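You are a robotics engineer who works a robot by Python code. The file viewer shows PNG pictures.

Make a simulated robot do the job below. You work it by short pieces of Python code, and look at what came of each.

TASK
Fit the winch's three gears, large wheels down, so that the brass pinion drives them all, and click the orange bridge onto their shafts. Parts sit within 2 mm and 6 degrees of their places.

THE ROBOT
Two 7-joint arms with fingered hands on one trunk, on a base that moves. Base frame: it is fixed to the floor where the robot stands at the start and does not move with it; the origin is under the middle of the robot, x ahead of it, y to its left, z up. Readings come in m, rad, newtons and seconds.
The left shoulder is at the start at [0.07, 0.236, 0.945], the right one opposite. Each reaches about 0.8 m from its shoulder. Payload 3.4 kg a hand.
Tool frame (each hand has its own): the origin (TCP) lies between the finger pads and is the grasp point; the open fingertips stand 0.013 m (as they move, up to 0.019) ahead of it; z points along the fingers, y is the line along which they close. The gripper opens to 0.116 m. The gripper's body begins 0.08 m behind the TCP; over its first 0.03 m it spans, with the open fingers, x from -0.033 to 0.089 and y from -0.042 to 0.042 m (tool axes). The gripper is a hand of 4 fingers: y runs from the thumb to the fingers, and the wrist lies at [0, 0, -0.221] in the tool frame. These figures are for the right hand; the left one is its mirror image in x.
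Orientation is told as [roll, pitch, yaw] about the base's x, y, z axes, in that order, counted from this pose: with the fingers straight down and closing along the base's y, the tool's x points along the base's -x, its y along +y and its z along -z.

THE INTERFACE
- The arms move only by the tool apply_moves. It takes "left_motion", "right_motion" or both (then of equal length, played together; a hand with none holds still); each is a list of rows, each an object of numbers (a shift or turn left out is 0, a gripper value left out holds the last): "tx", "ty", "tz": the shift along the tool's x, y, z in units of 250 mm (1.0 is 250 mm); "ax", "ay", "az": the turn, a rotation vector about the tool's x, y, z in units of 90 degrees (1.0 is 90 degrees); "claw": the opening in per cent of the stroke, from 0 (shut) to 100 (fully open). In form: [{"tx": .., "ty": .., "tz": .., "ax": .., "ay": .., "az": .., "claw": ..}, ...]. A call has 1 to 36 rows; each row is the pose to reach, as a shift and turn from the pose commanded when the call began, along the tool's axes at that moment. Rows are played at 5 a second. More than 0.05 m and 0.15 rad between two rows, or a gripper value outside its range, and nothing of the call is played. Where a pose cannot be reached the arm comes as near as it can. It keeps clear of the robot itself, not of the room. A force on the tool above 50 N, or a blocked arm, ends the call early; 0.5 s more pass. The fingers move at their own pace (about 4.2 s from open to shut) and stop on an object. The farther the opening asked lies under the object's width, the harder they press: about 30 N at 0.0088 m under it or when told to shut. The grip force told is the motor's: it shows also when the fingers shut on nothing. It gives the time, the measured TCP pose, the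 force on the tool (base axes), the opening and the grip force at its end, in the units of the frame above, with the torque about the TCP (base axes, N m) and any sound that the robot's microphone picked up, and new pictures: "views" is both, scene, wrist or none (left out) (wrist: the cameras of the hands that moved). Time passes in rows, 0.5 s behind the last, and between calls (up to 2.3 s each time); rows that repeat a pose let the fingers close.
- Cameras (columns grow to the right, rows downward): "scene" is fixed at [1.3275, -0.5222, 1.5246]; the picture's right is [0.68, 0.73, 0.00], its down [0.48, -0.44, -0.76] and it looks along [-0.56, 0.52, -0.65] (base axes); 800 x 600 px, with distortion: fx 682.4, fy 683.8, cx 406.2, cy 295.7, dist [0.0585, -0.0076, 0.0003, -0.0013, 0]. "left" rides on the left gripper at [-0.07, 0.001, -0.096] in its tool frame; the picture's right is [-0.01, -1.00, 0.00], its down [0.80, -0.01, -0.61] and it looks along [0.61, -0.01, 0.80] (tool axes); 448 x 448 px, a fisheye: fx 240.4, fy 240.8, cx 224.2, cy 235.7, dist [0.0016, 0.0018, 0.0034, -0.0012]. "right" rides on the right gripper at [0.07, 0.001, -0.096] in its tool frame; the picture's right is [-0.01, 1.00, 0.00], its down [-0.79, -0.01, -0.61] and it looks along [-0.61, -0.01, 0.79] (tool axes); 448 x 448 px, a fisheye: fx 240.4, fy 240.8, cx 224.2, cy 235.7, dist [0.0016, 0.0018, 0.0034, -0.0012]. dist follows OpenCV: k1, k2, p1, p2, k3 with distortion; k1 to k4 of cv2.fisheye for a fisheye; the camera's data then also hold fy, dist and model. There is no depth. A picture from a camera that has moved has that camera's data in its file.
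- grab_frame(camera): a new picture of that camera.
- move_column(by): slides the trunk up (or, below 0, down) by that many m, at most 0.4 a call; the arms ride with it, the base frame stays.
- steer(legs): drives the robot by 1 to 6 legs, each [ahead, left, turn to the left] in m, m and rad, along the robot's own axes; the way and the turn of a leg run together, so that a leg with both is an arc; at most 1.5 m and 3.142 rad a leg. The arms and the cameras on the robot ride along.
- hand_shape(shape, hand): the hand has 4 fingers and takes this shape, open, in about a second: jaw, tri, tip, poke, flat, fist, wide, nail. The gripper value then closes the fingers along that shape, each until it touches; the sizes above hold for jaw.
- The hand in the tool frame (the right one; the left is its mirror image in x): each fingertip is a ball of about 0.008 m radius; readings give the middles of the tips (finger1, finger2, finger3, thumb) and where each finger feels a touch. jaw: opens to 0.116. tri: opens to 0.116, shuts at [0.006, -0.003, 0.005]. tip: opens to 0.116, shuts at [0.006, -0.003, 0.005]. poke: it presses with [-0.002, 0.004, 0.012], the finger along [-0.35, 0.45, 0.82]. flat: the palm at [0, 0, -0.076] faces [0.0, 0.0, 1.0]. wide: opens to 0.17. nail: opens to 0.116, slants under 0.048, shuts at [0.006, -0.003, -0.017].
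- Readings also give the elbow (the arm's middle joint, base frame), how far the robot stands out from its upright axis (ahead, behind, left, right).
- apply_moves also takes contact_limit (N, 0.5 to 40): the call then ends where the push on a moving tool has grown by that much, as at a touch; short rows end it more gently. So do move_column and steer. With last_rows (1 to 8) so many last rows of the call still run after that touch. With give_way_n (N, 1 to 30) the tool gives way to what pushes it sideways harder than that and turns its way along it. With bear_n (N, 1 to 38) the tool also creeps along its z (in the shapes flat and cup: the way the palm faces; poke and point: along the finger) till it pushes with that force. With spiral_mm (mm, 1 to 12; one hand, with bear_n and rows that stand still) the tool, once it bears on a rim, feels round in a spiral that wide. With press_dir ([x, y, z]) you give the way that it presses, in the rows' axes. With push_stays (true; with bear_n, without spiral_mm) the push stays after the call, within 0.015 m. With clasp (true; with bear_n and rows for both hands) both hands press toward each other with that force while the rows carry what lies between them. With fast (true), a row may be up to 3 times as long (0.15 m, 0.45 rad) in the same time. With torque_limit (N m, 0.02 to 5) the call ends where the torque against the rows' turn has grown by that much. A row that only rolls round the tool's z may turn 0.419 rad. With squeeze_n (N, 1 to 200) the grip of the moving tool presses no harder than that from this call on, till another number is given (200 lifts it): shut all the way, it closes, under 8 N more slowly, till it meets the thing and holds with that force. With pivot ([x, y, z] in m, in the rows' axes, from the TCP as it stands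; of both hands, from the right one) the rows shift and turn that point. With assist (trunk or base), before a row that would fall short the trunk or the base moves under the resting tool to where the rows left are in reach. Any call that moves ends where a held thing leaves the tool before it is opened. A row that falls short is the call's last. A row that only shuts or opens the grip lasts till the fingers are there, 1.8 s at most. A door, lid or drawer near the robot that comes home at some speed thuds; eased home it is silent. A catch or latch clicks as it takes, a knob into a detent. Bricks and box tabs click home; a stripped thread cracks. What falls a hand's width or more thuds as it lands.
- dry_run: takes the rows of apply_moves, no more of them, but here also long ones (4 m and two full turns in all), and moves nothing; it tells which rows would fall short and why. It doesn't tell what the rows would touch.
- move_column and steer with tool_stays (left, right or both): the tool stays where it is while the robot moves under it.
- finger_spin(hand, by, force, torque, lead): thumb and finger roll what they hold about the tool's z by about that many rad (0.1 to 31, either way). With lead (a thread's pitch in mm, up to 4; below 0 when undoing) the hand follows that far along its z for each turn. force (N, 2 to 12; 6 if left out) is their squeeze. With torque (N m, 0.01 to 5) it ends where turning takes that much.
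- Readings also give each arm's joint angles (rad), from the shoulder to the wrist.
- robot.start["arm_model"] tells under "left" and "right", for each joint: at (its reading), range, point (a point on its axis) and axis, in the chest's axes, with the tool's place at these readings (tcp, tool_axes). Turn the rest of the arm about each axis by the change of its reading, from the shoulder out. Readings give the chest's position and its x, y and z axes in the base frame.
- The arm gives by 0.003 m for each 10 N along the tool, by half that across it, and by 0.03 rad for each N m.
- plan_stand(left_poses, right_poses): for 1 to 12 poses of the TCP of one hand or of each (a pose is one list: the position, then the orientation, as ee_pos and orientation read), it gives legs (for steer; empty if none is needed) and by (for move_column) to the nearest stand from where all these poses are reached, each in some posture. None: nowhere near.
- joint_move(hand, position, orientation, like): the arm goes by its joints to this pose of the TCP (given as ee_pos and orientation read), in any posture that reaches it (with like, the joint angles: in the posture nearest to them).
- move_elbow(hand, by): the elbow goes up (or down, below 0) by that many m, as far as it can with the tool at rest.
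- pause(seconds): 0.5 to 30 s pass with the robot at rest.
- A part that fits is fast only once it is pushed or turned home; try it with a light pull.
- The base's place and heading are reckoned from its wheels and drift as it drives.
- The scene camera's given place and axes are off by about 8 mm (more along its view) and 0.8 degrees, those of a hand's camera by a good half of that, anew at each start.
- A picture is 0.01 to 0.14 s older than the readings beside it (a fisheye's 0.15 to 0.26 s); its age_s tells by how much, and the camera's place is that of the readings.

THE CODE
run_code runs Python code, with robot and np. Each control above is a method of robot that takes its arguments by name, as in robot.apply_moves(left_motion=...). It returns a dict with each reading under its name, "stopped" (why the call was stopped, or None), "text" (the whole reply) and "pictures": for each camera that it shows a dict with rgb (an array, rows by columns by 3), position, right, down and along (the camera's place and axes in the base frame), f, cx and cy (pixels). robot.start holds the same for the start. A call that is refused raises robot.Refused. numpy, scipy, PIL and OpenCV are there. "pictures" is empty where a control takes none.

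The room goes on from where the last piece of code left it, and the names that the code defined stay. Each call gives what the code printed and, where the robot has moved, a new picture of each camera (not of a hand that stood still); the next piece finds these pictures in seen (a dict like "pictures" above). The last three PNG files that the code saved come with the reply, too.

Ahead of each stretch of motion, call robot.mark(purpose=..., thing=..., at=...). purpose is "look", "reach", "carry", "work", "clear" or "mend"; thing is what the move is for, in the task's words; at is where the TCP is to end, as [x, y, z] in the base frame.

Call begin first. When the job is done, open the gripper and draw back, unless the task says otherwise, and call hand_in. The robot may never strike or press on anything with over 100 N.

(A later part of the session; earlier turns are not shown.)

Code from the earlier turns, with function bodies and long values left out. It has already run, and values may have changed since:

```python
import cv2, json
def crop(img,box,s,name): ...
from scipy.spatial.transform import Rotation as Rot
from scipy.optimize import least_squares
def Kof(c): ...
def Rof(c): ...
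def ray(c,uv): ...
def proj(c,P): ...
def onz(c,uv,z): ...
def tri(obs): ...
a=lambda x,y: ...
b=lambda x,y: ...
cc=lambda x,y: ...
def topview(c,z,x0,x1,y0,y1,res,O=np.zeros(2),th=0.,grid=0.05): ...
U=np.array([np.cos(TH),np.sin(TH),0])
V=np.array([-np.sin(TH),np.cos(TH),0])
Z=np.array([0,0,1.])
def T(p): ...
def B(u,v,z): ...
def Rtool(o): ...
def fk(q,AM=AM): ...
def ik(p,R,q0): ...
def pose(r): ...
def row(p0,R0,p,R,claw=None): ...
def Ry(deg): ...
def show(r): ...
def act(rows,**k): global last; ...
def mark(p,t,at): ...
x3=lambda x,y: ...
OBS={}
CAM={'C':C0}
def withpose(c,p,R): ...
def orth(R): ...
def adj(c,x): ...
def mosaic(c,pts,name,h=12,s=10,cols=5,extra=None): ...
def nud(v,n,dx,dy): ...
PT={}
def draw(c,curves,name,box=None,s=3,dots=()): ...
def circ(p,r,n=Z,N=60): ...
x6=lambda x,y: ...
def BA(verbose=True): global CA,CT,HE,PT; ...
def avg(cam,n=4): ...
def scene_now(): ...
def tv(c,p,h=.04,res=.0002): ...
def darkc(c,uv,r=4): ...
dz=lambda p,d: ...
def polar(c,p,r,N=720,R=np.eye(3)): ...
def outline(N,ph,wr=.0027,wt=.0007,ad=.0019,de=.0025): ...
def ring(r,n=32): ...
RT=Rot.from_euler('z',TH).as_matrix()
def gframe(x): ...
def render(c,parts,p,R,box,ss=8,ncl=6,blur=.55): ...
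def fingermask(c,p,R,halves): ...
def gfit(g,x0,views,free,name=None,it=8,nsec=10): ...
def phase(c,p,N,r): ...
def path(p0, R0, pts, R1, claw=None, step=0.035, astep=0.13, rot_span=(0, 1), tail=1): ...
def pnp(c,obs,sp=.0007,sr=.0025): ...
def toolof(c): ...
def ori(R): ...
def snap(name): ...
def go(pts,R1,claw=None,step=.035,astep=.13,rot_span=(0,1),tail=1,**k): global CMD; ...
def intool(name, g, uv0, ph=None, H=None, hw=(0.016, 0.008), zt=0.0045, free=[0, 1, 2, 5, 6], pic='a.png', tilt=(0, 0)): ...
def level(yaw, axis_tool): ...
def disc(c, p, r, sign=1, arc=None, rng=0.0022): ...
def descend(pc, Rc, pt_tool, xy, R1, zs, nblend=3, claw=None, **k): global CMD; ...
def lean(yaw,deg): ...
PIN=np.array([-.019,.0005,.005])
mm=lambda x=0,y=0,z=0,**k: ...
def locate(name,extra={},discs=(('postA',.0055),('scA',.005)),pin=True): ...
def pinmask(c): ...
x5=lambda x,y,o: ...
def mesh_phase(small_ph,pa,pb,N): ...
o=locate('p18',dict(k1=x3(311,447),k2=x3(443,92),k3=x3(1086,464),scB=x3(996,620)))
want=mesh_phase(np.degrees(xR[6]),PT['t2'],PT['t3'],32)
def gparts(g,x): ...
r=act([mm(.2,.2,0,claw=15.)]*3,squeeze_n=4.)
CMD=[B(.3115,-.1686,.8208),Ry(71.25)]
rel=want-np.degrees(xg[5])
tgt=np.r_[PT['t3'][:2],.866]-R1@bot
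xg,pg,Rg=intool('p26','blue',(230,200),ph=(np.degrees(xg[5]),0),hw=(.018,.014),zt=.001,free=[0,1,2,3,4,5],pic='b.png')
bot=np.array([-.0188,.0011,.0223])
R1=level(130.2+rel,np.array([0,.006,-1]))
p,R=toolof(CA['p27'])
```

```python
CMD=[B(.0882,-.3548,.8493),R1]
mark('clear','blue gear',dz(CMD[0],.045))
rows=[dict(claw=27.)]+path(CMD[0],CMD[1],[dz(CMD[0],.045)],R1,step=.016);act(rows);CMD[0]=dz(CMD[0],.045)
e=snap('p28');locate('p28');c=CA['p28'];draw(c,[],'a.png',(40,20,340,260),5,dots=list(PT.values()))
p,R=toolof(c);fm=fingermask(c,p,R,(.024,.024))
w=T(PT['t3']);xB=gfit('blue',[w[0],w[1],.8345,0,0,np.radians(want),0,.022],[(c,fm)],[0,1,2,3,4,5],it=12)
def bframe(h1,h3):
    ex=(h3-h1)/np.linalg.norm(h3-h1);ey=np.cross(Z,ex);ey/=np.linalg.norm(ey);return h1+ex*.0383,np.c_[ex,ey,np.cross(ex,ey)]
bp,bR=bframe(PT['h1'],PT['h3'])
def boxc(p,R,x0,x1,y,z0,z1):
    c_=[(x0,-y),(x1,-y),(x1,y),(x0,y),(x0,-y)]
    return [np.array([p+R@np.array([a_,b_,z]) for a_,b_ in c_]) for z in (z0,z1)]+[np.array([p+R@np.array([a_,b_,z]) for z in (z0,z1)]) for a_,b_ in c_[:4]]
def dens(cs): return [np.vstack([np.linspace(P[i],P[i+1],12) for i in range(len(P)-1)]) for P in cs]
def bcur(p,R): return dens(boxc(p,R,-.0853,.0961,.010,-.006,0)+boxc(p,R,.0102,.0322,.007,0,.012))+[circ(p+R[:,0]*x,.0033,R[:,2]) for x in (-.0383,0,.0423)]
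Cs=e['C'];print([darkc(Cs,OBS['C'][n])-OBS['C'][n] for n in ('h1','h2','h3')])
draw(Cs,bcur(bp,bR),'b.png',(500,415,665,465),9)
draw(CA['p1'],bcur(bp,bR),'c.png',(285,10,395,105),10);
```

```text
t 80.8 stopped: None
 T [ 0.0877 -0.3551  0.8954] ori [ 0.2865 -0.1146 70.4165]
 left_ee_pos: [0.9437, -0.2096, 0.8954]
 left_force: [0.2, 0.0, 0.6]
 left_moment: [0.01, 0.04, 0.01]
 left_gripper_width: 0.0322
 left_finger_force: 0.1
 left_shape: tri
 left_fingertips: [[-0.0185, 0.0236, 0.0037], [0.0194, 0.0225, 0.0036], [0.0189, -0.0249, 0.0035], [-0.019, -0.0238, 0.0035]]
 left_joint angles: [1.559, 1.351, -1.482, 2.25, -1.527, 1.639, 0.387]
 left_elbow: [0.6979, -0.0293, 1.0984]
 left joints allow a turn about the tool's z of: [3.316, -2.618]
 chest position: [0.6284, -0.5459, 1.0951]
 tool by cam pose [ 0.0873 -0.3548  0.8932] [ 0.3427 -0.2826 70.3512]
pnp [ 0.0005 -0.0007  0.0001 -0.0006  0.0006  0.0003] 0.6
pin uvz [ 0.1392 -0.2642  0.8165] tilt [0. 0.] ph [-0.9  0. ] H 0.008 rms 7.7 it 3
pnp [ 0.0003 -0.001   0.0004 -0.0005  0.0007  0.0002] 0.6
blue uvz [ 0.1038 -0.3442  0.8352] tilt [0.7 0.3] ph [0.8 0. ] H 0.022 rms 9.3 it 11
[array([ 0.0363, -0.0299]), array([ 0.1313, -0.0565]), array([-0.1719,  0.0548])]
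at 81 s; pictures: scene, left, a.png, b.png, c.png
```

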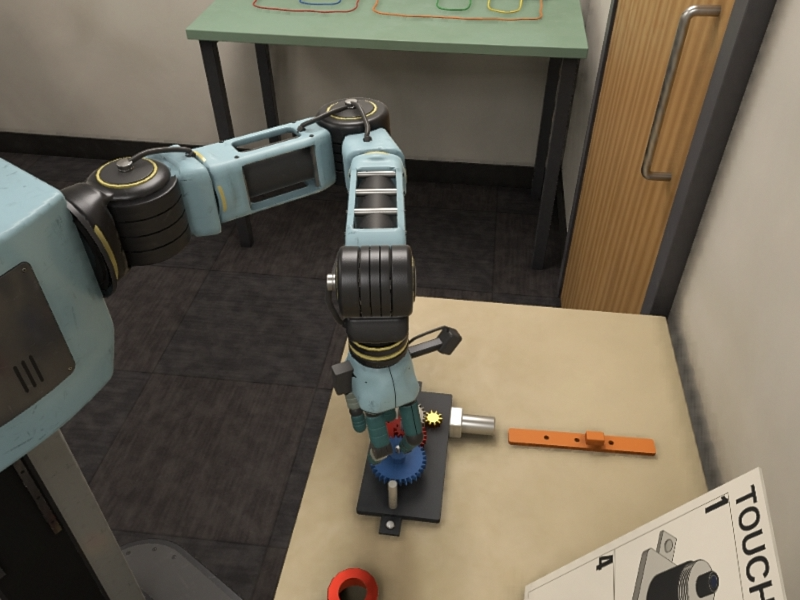

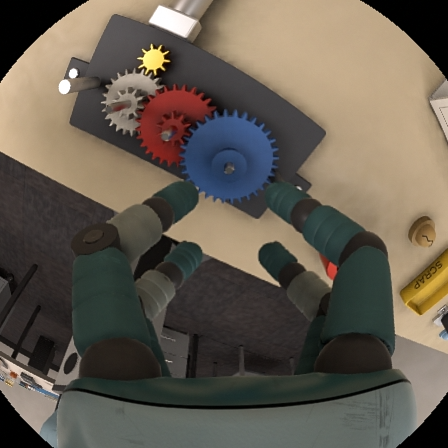

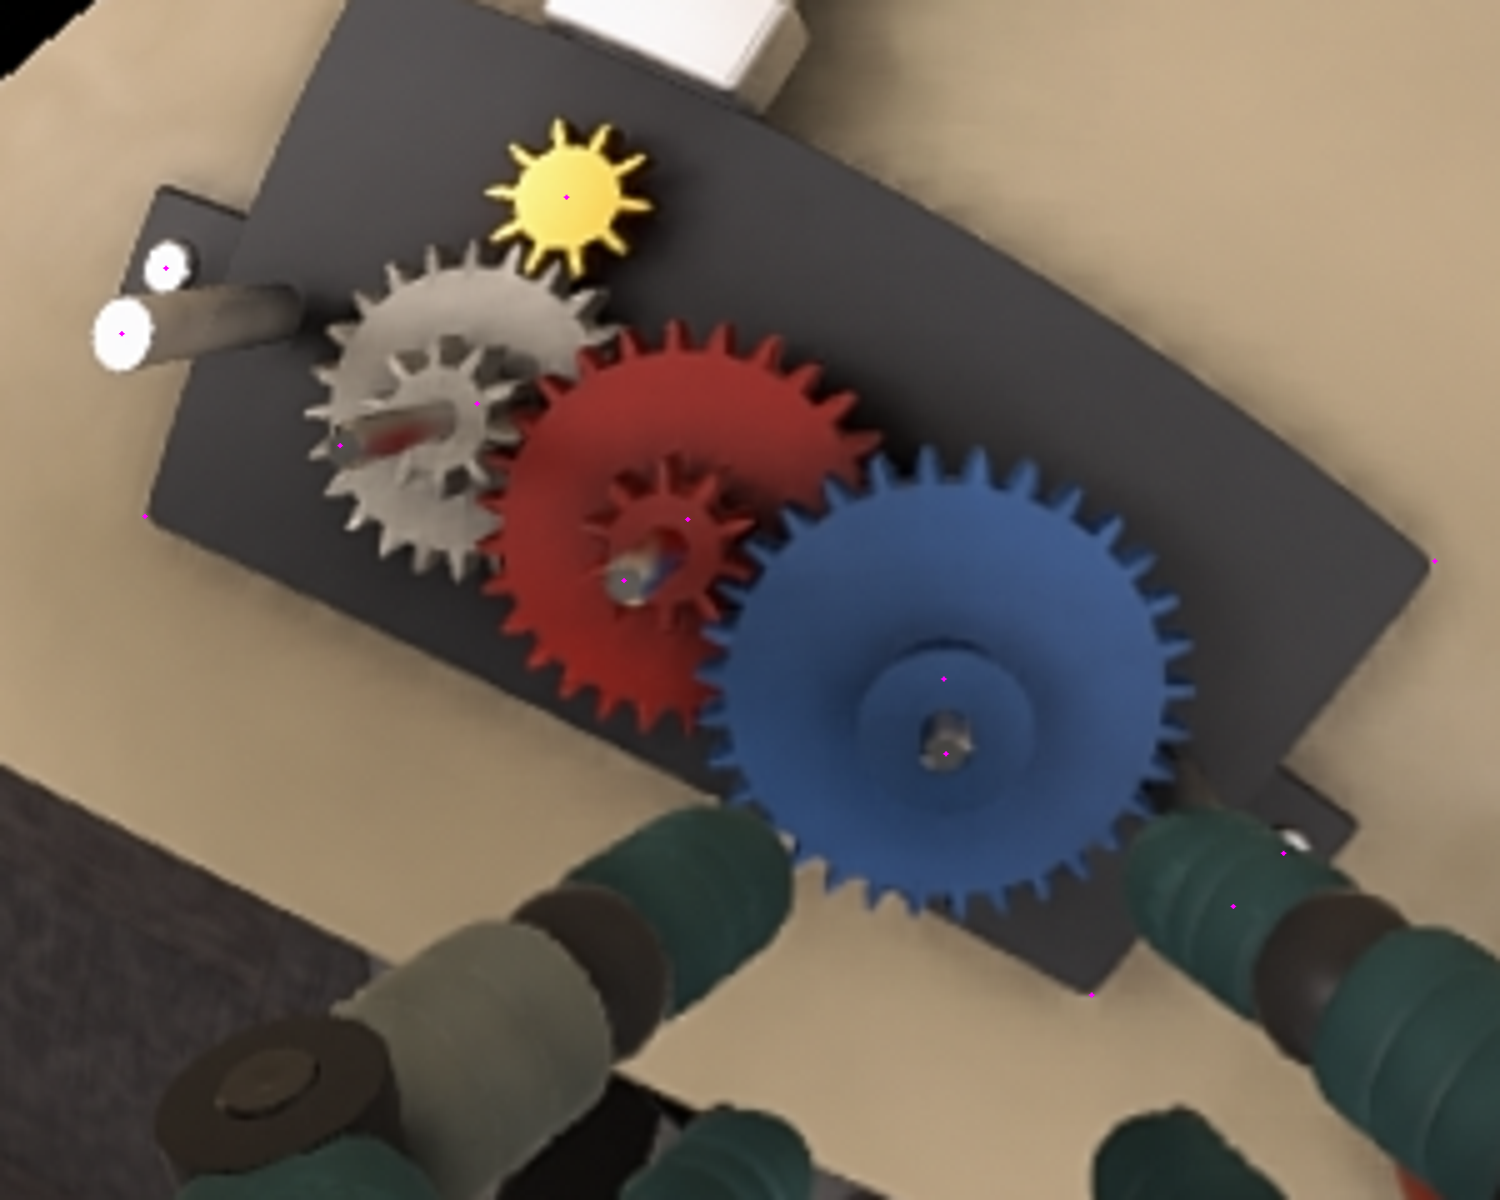

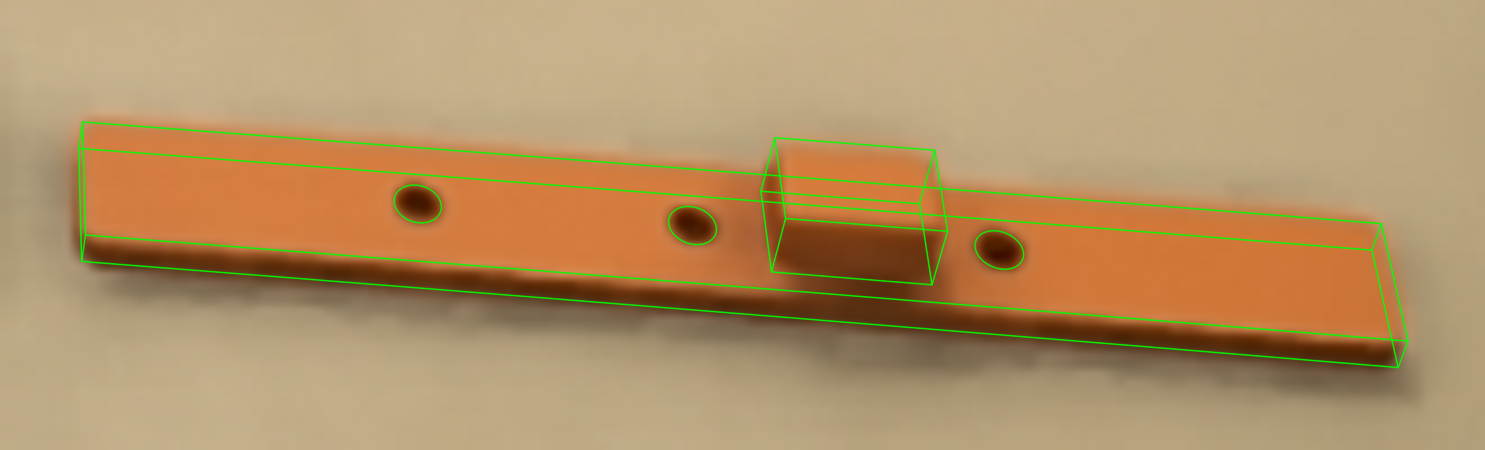

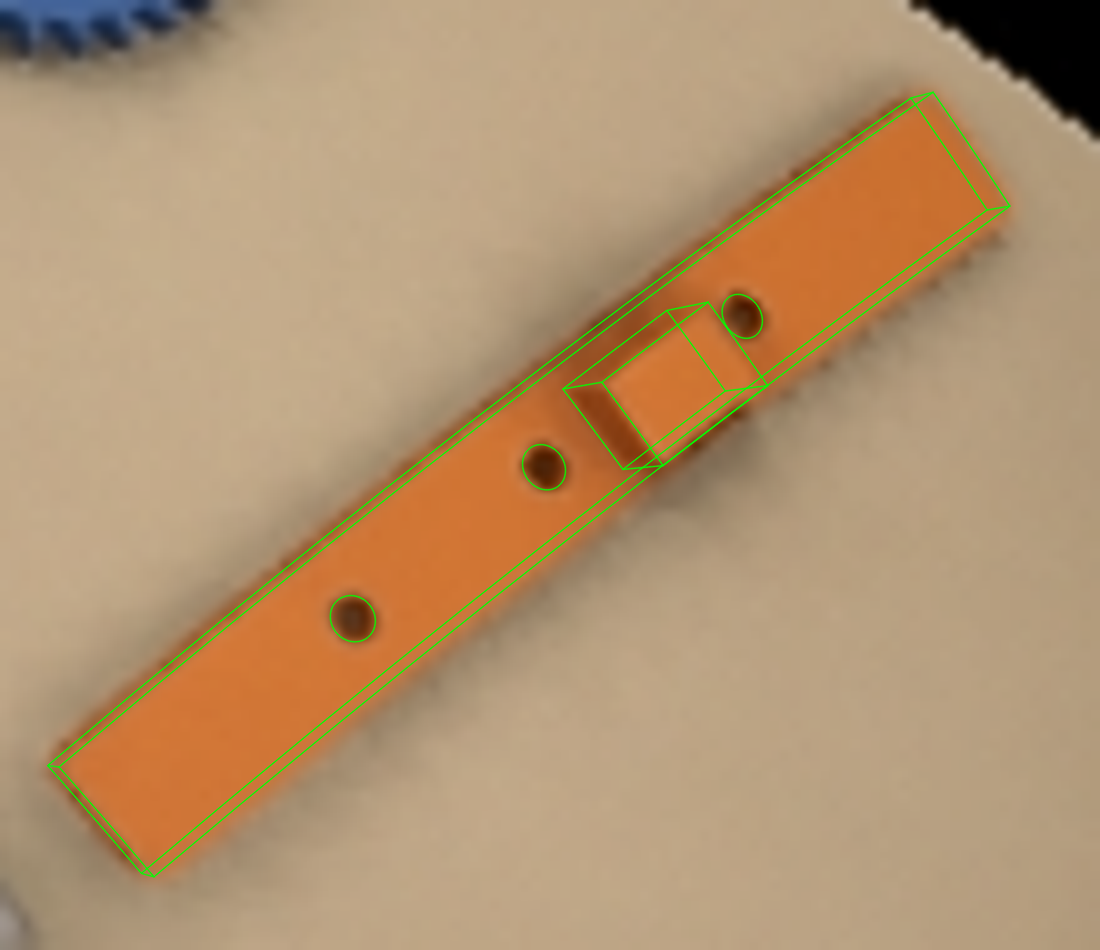

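```python
def bcur(p,R): return dens(boxc(p,R,-.0855,.0963,.011,-.006,0)+boxc(p,R,.0102,.0322,.007,0,.012))+[circ(p+R[:,0]*x,.0033,R[:,2]) for x in (-.0383,0,.0423)]
yaw=np.degrees(np.arctan2(bR[1,0],bR[0,0]))+180;print(yaw)
R1=Ry(yaw);g=bp+bR[:,0]*.0158;g[2]=.834;tgt=g-R1@PIN
rows=path(CMD[0],CMD[1],[B(.30,-.28,.915),tgt],R1,26,step=.035,astep=.145);d=robot.dry_run(left_motion=rows);print(d['text'])
if d['text'].startswith('every row'):
    mark('reach','orange bridge',dz(tgt,-.022))
    go([B(.30,-.28,.915),tgt],R1,claw=24,step=.035,astep=.145,tail=2);e=snap('p29');draw(CA['p29'],bcur(bp,bR),'a.png')
```

```text
221.4207853419212
every row is in reach
left fingertips at the last pose, as now bent (base frame): [[1.096, 0.001, 0.835], [1.124, 0.026, 0.835], [1.093, 0.061, 0.835], [1.065, 0.036, 0.835]]
t 85.7 stopped: None
 T [ 0.3594 -0.2683  0.8374] ori [  -0.2292   -0.0573 -138.9423]
 left_ee_pos: [1.0952, 0.032, 0.8374]
 left_force: [0.3, 0.5, -0.4]
 left_mean force: [0.3, 0.15, 0.08]
 left_moment: [-0.02, 0.01, -0.01]
 left_gripper_width: 0.0268
 left_finger_force: 0.1
 left_shape: tri
 left_fingertips: [[-0.0195, 0.0213, 0.0054], [0.0191, 0.0217, 0.0051], [0.0193, -0.0221, 0.0053], [-0.0193, -0.0218, 0.0047]]
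 left_joint angles: [1.461, 0.916, -1.485, 0.833, -1.621, 1.524, 2.032]
 left_elbow: [0.8051, -0.0734, 1.0778]
 left joints allow a turn about the tool's z of: [4.887, -0.873]
 chest position: [0.6293, -0.5452, 1.0955]
 CMD [ 0.3584 -0.2676  0.839 ] [   0.        0.     -138.5792]
 tool by cam pose [ 0.3599 -0.2706  0.8365] [  -0.1008   -0.119  -138.9542]
at 86 s; pictures: scene, left, a.png
```

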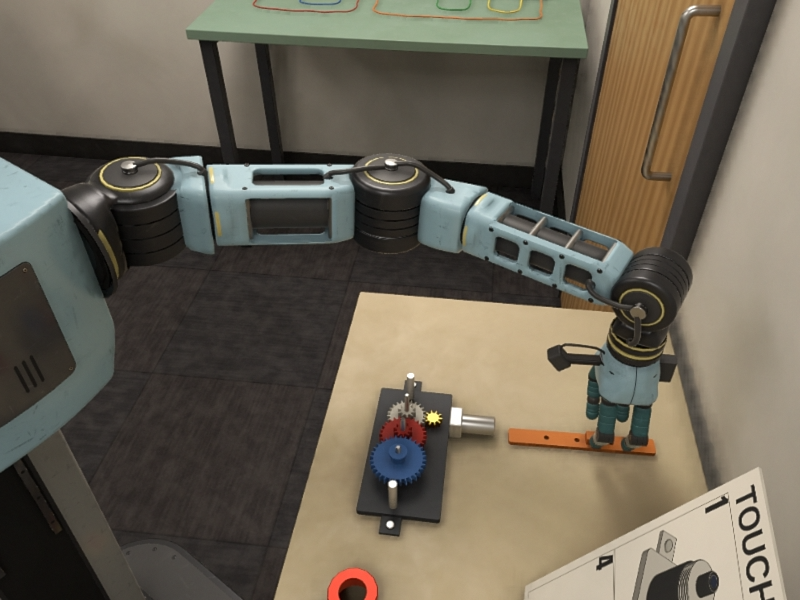

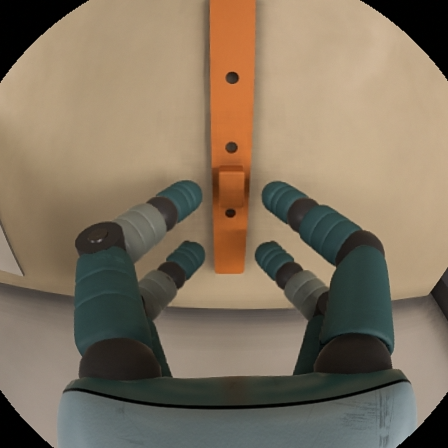

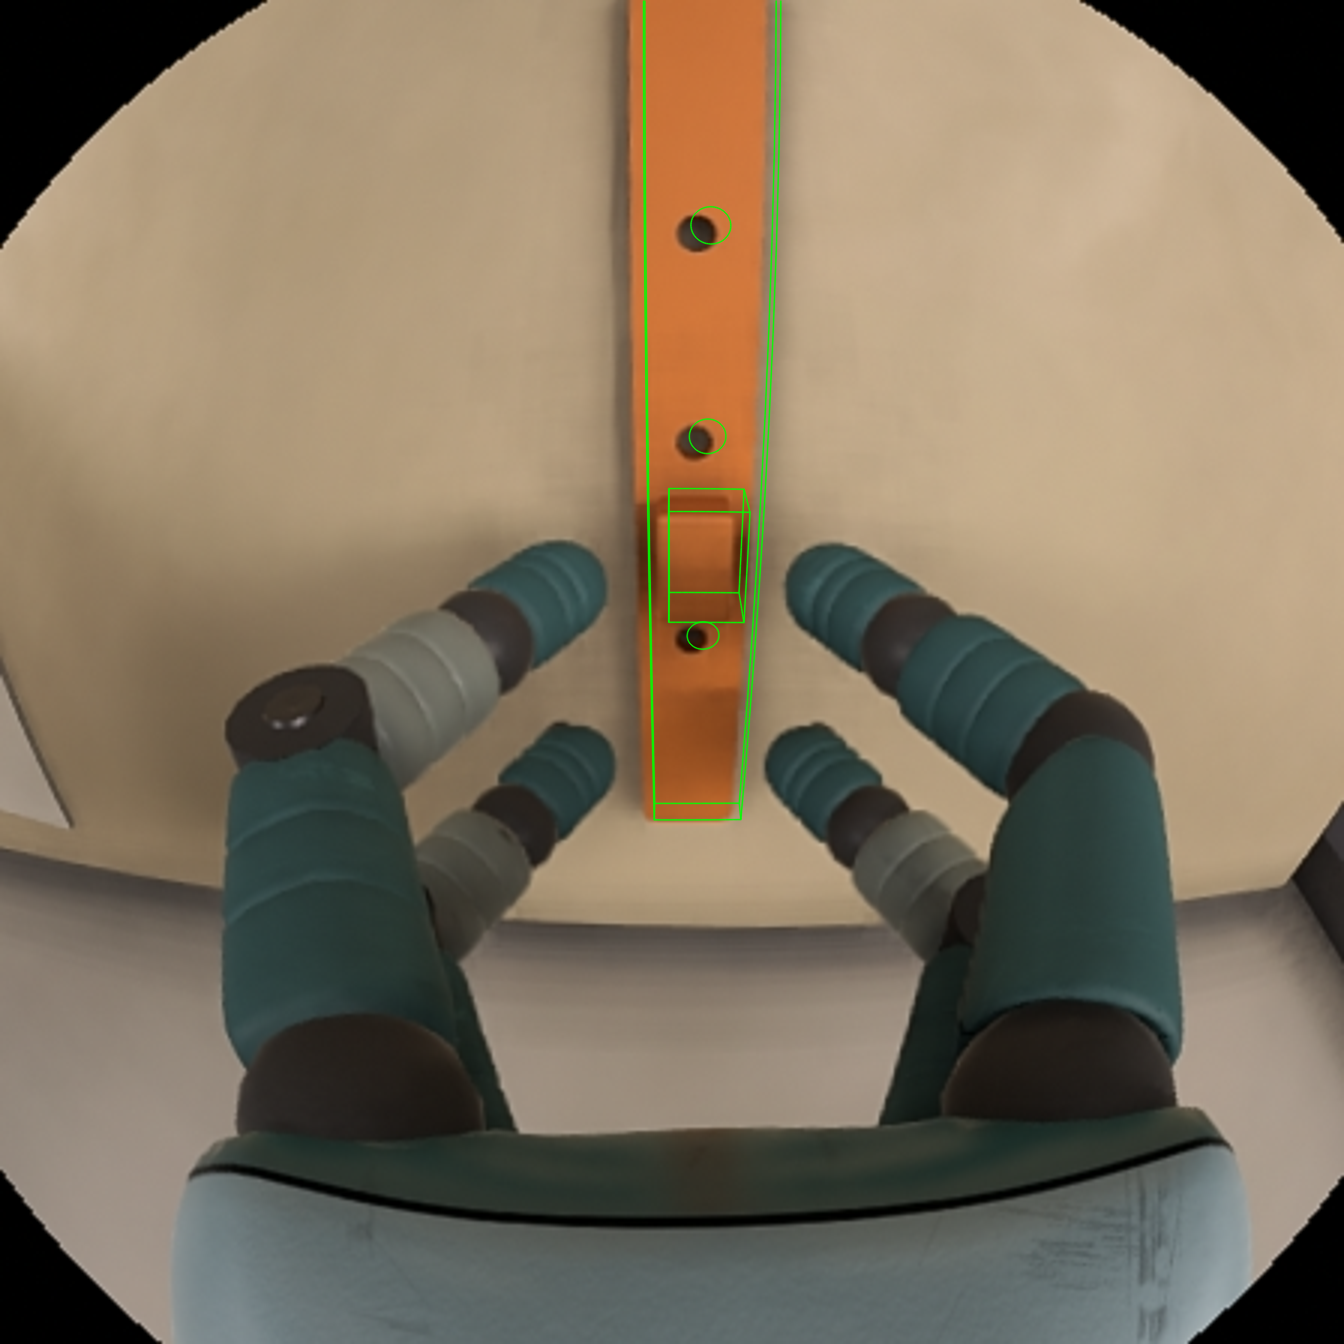

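```python
c=CA['p29'];ob={n:darkc(c,x3(*uv),9) for n,uv in dict(h1=(696,233),h2=(694,442),h3=(691,639)).items()};print(ob)
CA['p29']=pnp(CAM['p29'],ob,.002);p,R=toolof(CA['p29']);print(T(p),ori(R),'pinch in bridge frame',bR.T@(p+R@PIN-bp))
R1=lean(yaw,5);g=bp+bR[:,0]*.0158;z0=(p+R@PIN)[2];zc=bp[2]+.0072
descend(p,R,PIN,g,R1,list(np.linspace(z0,zc+.002,5)[1:])+[zc+.0005,zc,zc],nblend=4,contact_limit=3.)
e=snap('p30');c=CA['p30'];ob={n:darkc(c,proj(c,PT[n]),11) for n in ('h1','h2')};CA['p30']=pnp(CAM['p30'],ob,.002);p,R=toolof(CA['p30']);print('pinch in bridge frame',bR.T@(p+R@PIN-bp),ori(R))
draw(CA['p30'],bcur(bp,bR),'a.png',(110,40,350,320),4);
```

```text
{'h1': array([231.9087,  77.2904]), 'h2': array([231.1111, 147.2347]), 'h3': array([229.9715, 211.2228])}
pnp [ 0.0021  0.0003 -0.003  -0.0006  0.0008 -0.0006] 4.7
[ 0.3583 -0.2684  0.8391] [  -0.1202   -0.0868 -138.8994] pinch in bridge frame [ 0.0157 -0.0006  0.0297]
t 87.3 stopped: None
 T [ 0.3588 -0.2671  0.8176] ori [  -0.0573    4.7555 -138.5412]
 left_ee_pos: [1.0939, 0.0326, 0.8176]
 left_force: [-0.1, 0.6, -0.1]
 left_moment: [0.0, -0.02, 0.01]
 left_gripper_width: 0.0268
 left_finger_force: 0.1
 left_shape: tri
 left_fingertips: [[-0.0195, 0.0213, 0.0054], [0.0191, 0.0217, 0.0051], [0.0193, -0.0221, 0.0053], [-0.0193, -0.0218, 0.0047]]
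 left_joint angles: [1.408, 1.007, -1.492, 1.007, -1.66, 1.401, 2.129]
 left_elbow: [0.7838, -0.0631, 1.0693]
 left joints allow a turn about the tool's z of: [5.061, -0.873]
 chest position: [0.6292, -0.5451, 1.0955]
 tool by cam pose [ 0.3579 -0.2683  0.816 ] [  -0.0068    4.7314 -138.4725]
pnp [ 0.0013  0.0002  0.0003 -0.     -0.0003  0.0006] 0.3
pinch in bridge frame [0.016  0.0005 0.005 ] [  -0.0173    4.733  -138.5127]
at 87 s; pictures: scene, left, a.png
```

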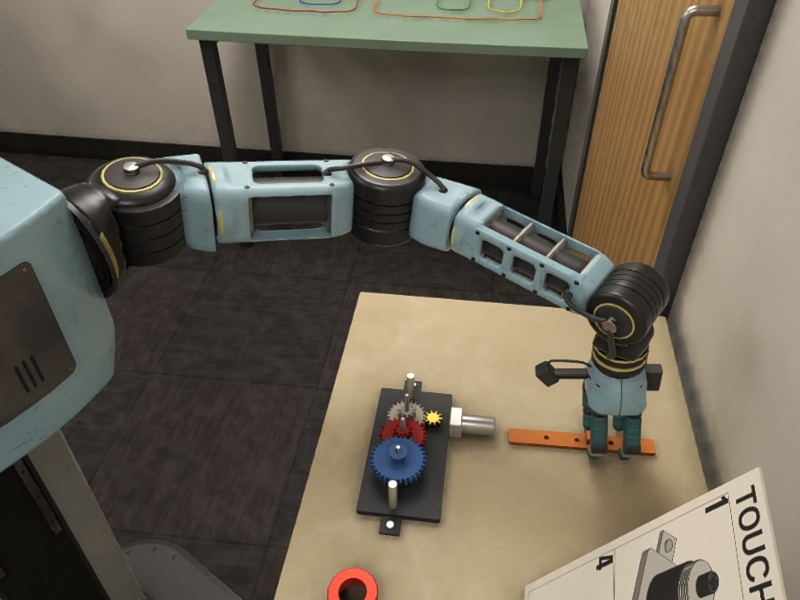

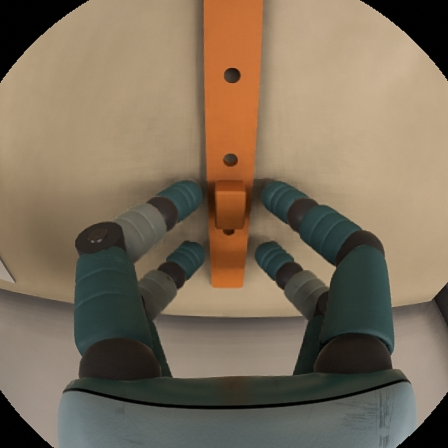

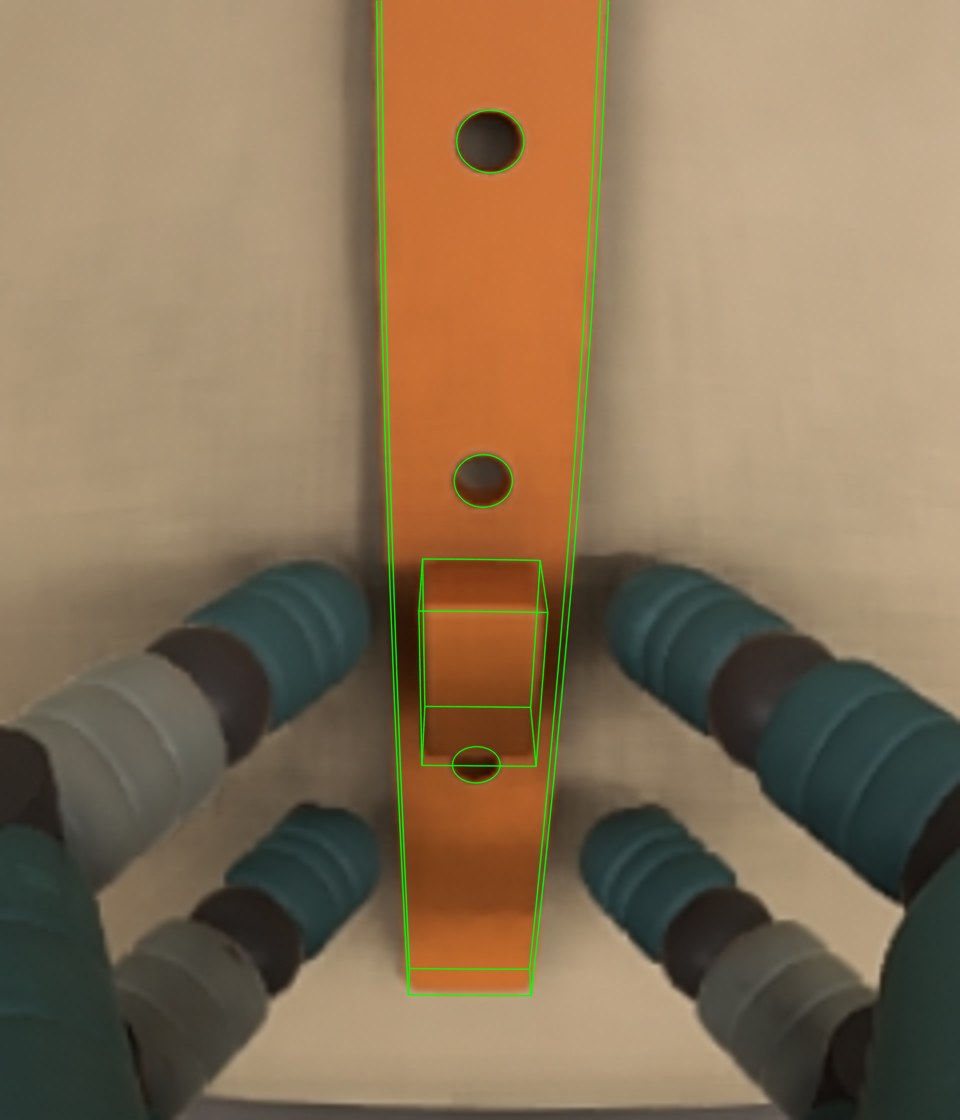

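```python
r=act([mm(0,.7,-1.3,claw=7.)]*3,squeeze_n=6.);CMD[0]=CMD[0]+CMD[1]@np.array([0,.0007,-.0013])
e=snap('p31');draw(CA['p31'],[],'a.png',(110,40,350,320),4);
```

```text
t 88.5 stopped: None
 T [ 0.3585 -0.2686  0.817 ] ori [  -0.0573    4.7555 -138.5412]
 left_ee_pos: [1.0947, 0.0313, 0.817]
 left_force: [-0.4, 0.3, 0.4]
 left_mean force: [-0.13, 0.13, 0.27]
 left_moment: [0.03, -0.02, 0.01]
 left_gripper_width: 0.0129
 left_finger_force: 6.2
 left_shape: tri
 left_fingertips: [[-0.0194, 0.0126, 0.0035], [0.0196, 0.0083, 0.0016], [0.0188, -0.0068, 0.0015], [-0.019, -0.0124, 0.0042]]
 left_touch: [[-0.0184, 0.0081, 0.0051], -, -, [-0.0192, -0.008, 0.0049]]
 left_joint angles: [1.41, 1.007, -1.492, 1.012, -1.662, 1.403, 2.133]
 left_elbow: [0.7864, -0.0627, 1.0719]
 left joints allow a turn about the tool's z of: [5.061, -0.873]
 chest position: [0.6292, -0.5451, 1.0955]
 tool by cam pose [ 0.3579 -0.2699  0.8178] [  -0.1415    4.8189 -138.6992]
at 89 s; pictures: scene, left, a.png
```

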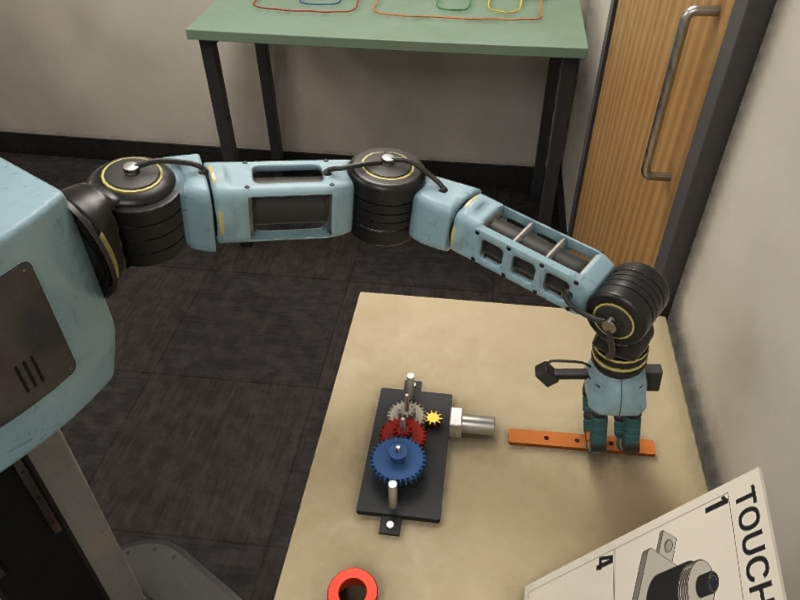

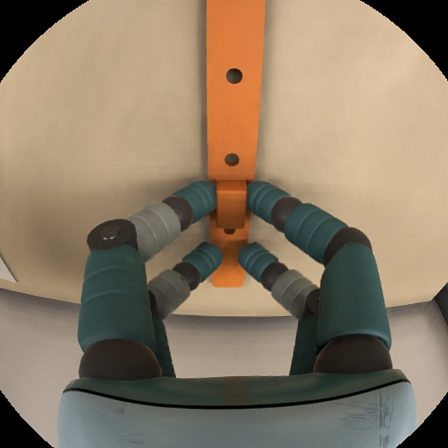

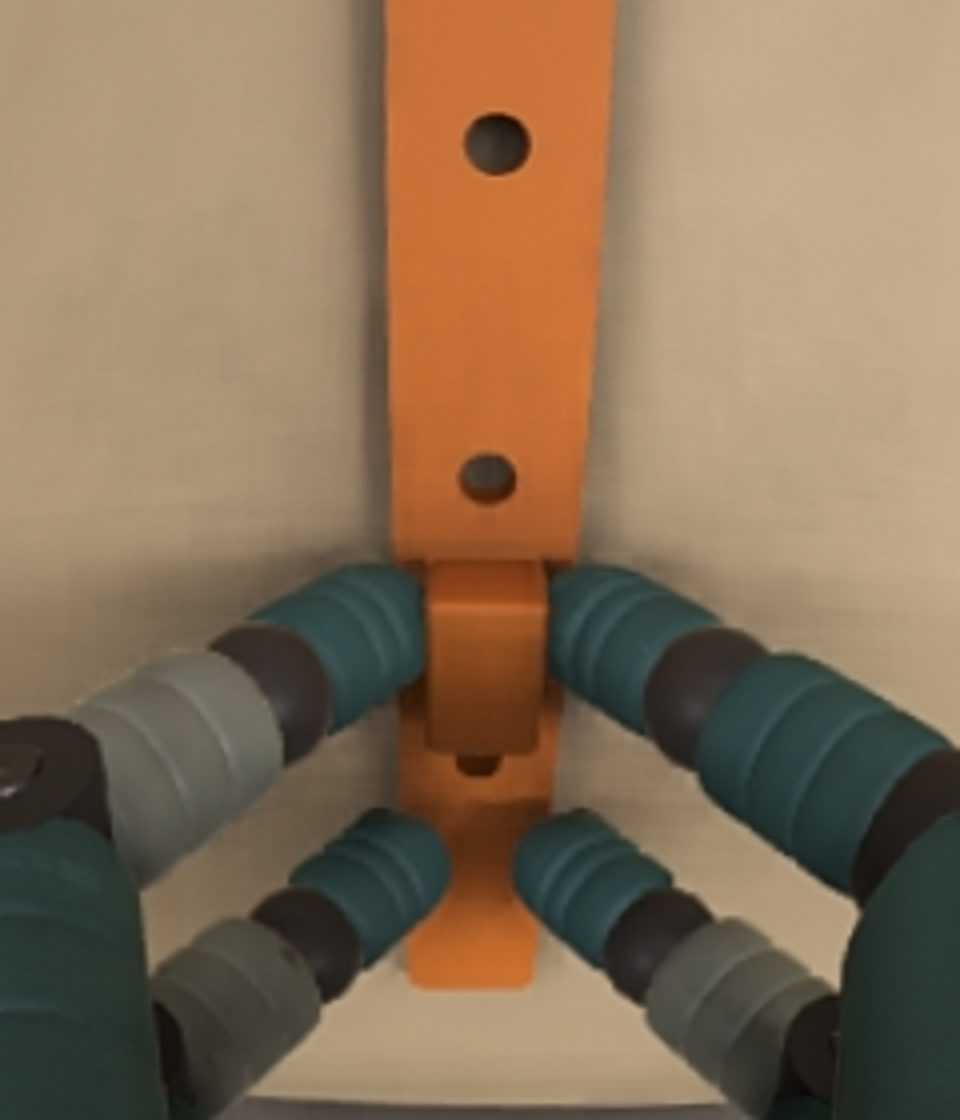

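```python
mark('carry','orange bridge',PT['t2']-.035*V+.012*Z)
go([dz(CMD[0],.03)],CMD[1],step=.007,tail=2);e=snap('p32')
from scipy.ndimage import map_coordinates
HX=np.array([-.0383,0,.0423])
def orange(c):
    I=c['rgb'].astype(np.float32)+8;return cv2.GaussianBlur((I[...,0]-I[...,2])/(I[...,0]+I[...,2]),(0,0),.5)
def bfit(c,p,R,mask=None,holes=(0,1),ends=(1,),it=6,prior=(.003,.05),rng=3.):
    og=orange(c);lum=cv2.GaussianBlur(np.log(c['rgb'][...,0].astype(np.float32)+20),(0,0),.5)
    S_=[]
    for sy in (-1,1):
        for x in np.r_[np.arange(-.080,.004,.003),np.arange(.050,.093,.003)]: S_.append(((x,sy*.011,0),(0,sy,0),0))
    for en in ends:
        for y in np.linspace(-.007,.007,9): S_.append(((.0963 if en>0 else -.0855,y,0),(en,0,0),0))
    for i in holes:
        for t in np.linspace(0,2*np.pi,24,endpoint=False): S_.append(((HX[i]+.0032*np.cos(t),.0032*np.sin(t),0),(-np.cos(t),-np.sin(t),0),1))
    P=np.array([s[0] for s in S_]);Nn=np.array([s[1] for s in S_],float);K=np.array([s[2] for s in S_]);x=np.zeros(8)
    tf=lambda x:(p+R@x[:3],R@Rot.from_rotvec(x[3:6]).as_matrix())
    for k in range(it):
        pp,RR=tf(x);uv=proj(c,pp+P@RR.T);tg=proj(c,pp+(P+1e-4*np.cross(Z,Nn))@RR.T)-uv;n=np.c_[tg[:,1],-tg[:,0]];n/=np.linalg.norm(n,axis=1)[:,None]
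        n*=np.sign(((proj(c,pp+(P+1e-4*Nn)@RR.T)-uv)*n).sum(1))[:,None]
        rr=rng if k<3 else 1.8;s=np.linspace(-rr,rr,41);Q=uv[:,None]+s[None,:,None]*n[:,None]
        pr=np.where(K[:,None]==0,map_coordinates(og,[Q[...,1],Q[...,0]],order=3,mode='nearest'),map_coordinates(lum,[Q[...,1],Q[...,0]],order=3,mode='nearest'))
        d=-np.gradient(pr,s,axis=1);j=d.argmax(1);ok=(d.max(1)>.04)&(j>0)&(j<40)&(uv.min(1)>3)
        if mask is not None: ok&=~mask[np.clip(uv[:,1].astype(int),0,mask.shape[0]-1),np.clip(uv[:,0].astype(int),0,mask.shape[1]-1)]
        E=uv+s[j][:,None]*n
        def f(x):
            pp,RR=tf(x);return np.r_[((((proj(c,pp+(P+Nn*x[6+K][:,None])@RR.T)-E)*n).sum(1))[ok])/.3,x[:3]/prior[0],x[3:6]/prior[1],x[3]/.02,x[6]/.00005,x[7]/.0003]
        r=least_squares(f,x,loss='cauchy',x_scale=.001);x=r.x
    print('bfit n',ok.sum(),'cost',round(r.cost,1),x);return tf(x)
def ctool(name): return withpose(CAM[name],CT['position'],Rof(CT))
p,R=toolof(CA['p30']);q0,Q0=R.T@(bp-p),R.T@bR
for nme,hw in (('p30',(.0215,.0215)),('p31',(.0135,.008)),('p32',(.0135,.008))):
    c=ctool(nme);q0,Q0=bfit(c,q0,Q0,fingermask(c,np.zeros(3),np.eye(3),hw));print(nme,'h2 in tool',q0,'roll,pitch,yaw',Rot.from_matrix(Q0@np.diag([1,-1,-1])).as_euler('xyz',degrees=True))
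draw(c,bcur(q0,Q0),'a.png',(110,0,350,320),4)
p,R=toolof(CA['p32']);draw(e['C'],bcur(p+R@q0,R@Q0),'b.png',(500,395,680,465),8);
```

```text
t 90.5 stopped: None
 T [ 0.3573 -0.2682  0.85  ] ori [  -0.1146    4.8701 -138.5985]
 left_ee_pos: [1.0935, 0.0308, 0.85]
 left_force: [0.5, 0.9, -0.2]
 left_mean force: [0.06, 0.06, -0.33]
 left_moment: [0.01, 0.03, -0.02]
 left_gripper_width: 0.0119
 left_finger_force: 5.9
 left_shape: tri
 left_fingertips: [[-0.0194, 0.0126, 0.0035], [0.0196, 0.0083, 0.0016], [0.0188, -0.0068, 0.0015], [-0.019, -0.0124, 0.0042]]
 left_touch: [[-0.0187, 0.008, 0.0048], -, -, [-0.0194, -0.0061, 0.0057]]
 left_joint angles: [1.506, 1.025, -1.543, 1.04, -1.634, 1.457, 2.143]
 left_elbow: [0.7807, -0.0579, 1.0845]
 left joints allow a turn about the tool's z of: [5.061, -0.873]
 chest position: [0.6292, -0.5451, 1.0952]
 CMD [ 0.3578 -0.2684  0.8495] [   0.        5.     -138.5792]
 tool by cam pose [ 0.3556 -0.2695  0.8486] [   0.0121    4.8239 -138.6186]
bfit n 135 cost 30.5 [ 0.0001 -0.0003 -0.0003 -0.0122  0.0083  0.0003  0.0002  0.    ]
p30 h2 in tool [-0.0354  0.0013  0.009 ] roll,pitch,yaw [-0.7226 -5.2255  0.053 ]
bfit n 111 cost 25.8 [ 0.0003  0.0007 -0.0011 -0.0178 -0.0021 -0.0053  0.0003  0.    ]
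p31 h2 in tool [-0.0351  0.0006  0.0101] roll,pitch,yaw [-1.7695 -5.0987  0.3549]
bfit n 107 cost 28.2 [ 0.0001 -0.     -0.0012 -0.0216 -0.0281 -0.0012  0.0002 -0.0003]
p32 h2 in tool [-0.0351  0.0006  0.0113] roll,pitch,yaw [-3.0084 -3.49    0.3579]
at 91 s; pictures: scene, left, a.png, b.png
```

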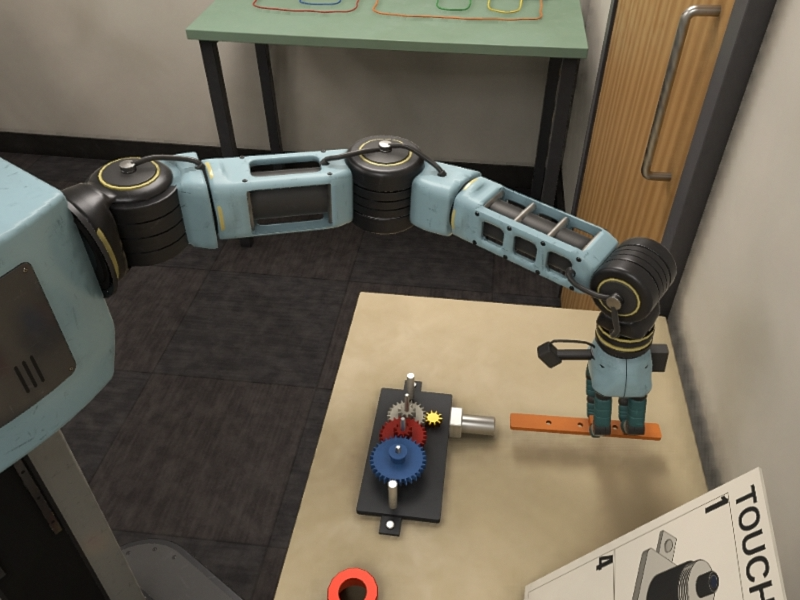

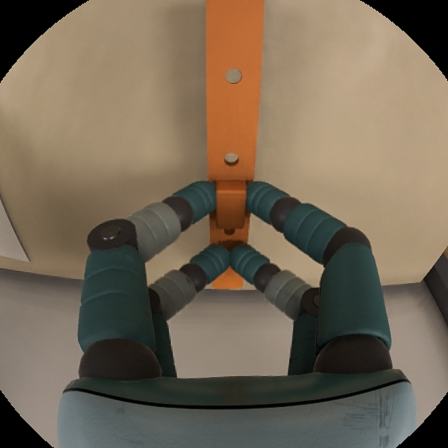

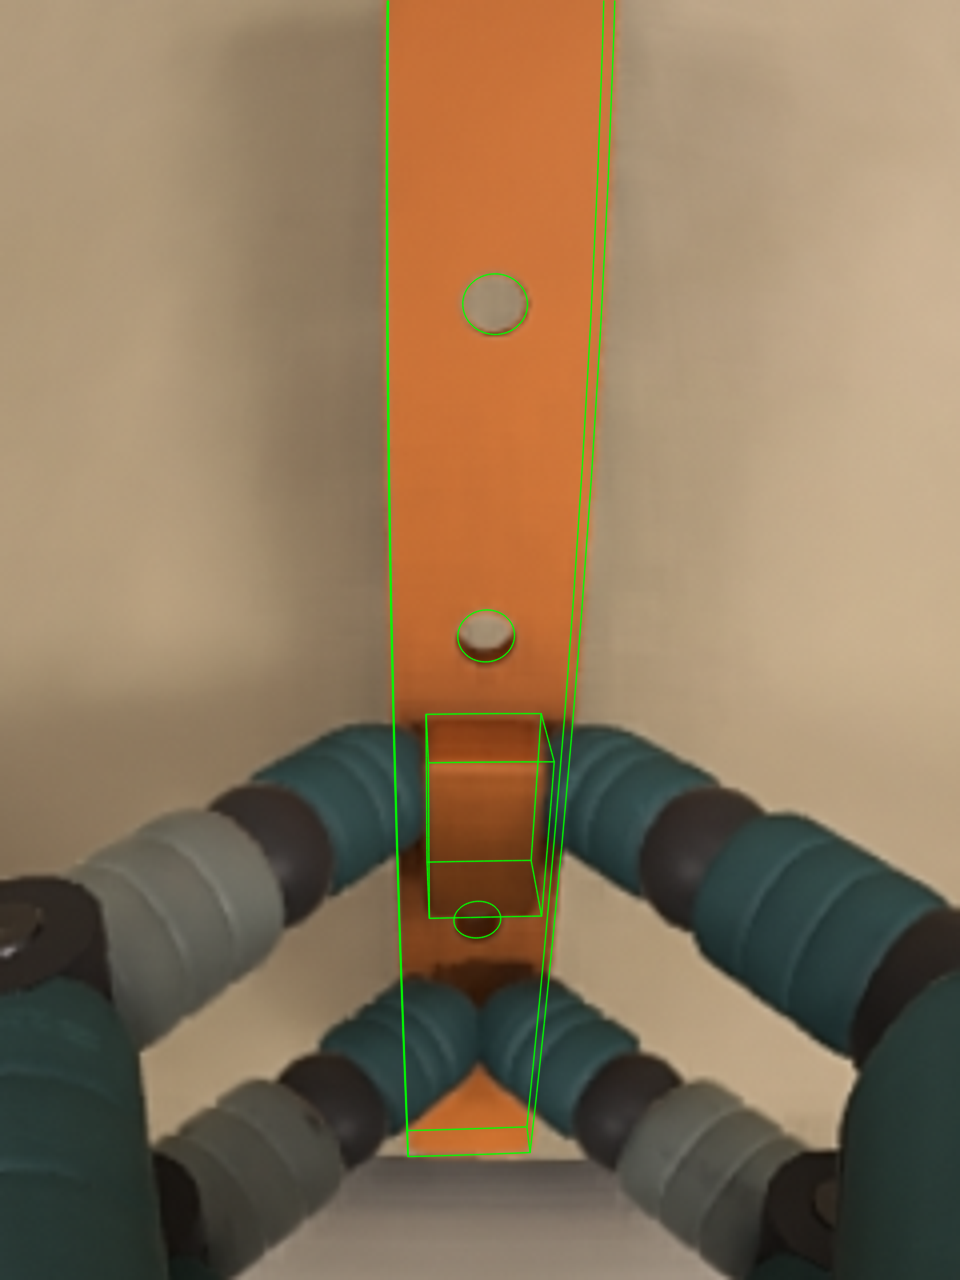

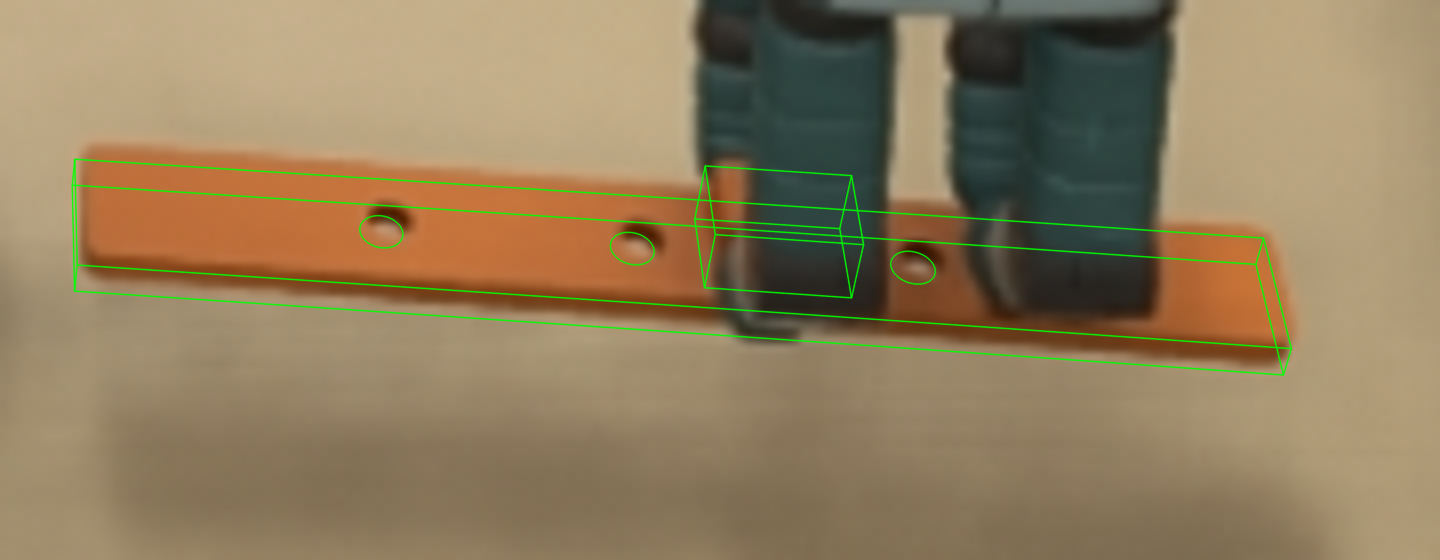

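```python
def noroll(Q):
    e_=Rot.from_matrix(Q@np.diag([1,-1,-1])).as_euler('xyz');return Rot.from_euler('xyz',[0,e_[1],e_[2]]).as_matrix()@np.diag([1,-1,-1])
d_=PT['postB']-PT['postA'];d_[2]=0;d_/=np.linalg.norm(d_);WR=np.c_[d_,np.cross(Z,d_),Z]
wp=np.mean([PT['t%d'%(i+1)]-d_*HX[i] for i in range(3)],0);print(T(wp),[WR.T@(PT['t%d'%(i+1)]-wp) for i in range(3)])
Q0=noroll(Q0);R1=WR@Q0.T;tgt=np.r_[wp[:2],.8705]-R1@q0;print(T(tgt),ori(R1))
go([B(.33,-.272,.915),dz(tgt,.025)+.02*U,tgt],R1,step=.026,astep=.12,tail=2);e=snap('p33')
c=ctool('p33');q0,Q0=bfit(c,q0,Q0,fingermask(c,np.zeros(3),np.eye(3),(.0135,.008)));print('h2 in tool',q0,Rot.from_matrix(Q0@np.diag([1,-1,-1])).as_euler('xyz',degrees=True))
draw(CA['p33'],[],'a.png',(90,0,370,320),4,dots=list(PT.values()))
p,R=toolof(CA['p33']);draw(e['C'],bcur(p+R@q0,R@noroll(Q0)),'b.png',(345,340,475,540),6);
```

```text
[ 0.1047 -0.3016  0.856 ] [array([-0.0383, -0.    , -0.    ]), array([-0.0001,  0.    ,  0.    ]), array([ 0.0424, -0.    , -0.    ])]
[ 0.1052 -0.336   0.8839] [  0.0218   3.4899 129.9145]
t 94.2 stopped: None
 T [ 0.1045 -0.3347  0.8828] ori [  0.1146   3.4377 129.8322]
 left_ee_pos: [0.9434, -0.1832, 0.8828]
 left_force: [0.0, -0.1, -0.7]
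 left_mean force: [-0.37, -0.22, -0.35]
 left_moment: [-0.03, -0.02, -0.01]
 left_gripper_width: 0.0119
 left_finger_force: 5.9
 left_shape: tri
 left_fingertips: [[-0.0194, 0.0126, 0.0035], [0.0194, 0.0065, 0.0025], [0.0188, -0.0068, 0.0015], [-0.019, -0.0124, 0.0042]]
 left_touch: [[-0.0198, 0.0081, 0.0054], -, -, [-0.0187, -0.0081, 0.0051]]
 left_joint angles: [1.492, 1.463, -1.456, 2.232, -1.541, 1.548, 1.293]
 left_elbow: [0.6678, -0.0274, 1.0944]
 left joints allow a turn about the tool's z of: [4.189, -1.571]
 chest position: [0.6283, -0.546, 1.094]
 CMD [ 0.1052 -0.336   0.8839] [  0.0218   3.4899 129.9145]
 tool by cam pose [ 0.1033 -0.3353  0.8825] [  0.0888   3.2884 129.7724]
bfit n 99 cost 47.0 [-0.0002 -0.0001  0.0018 -0.0062  0.0196 -0.0002  0.0003  0.0001]
h2 in tool [-0.0352  0.0008  0.0095] [-0.3589 -4.6133  0.3757]
at 94 s; pictures: scene, left, a.png, b.png
```

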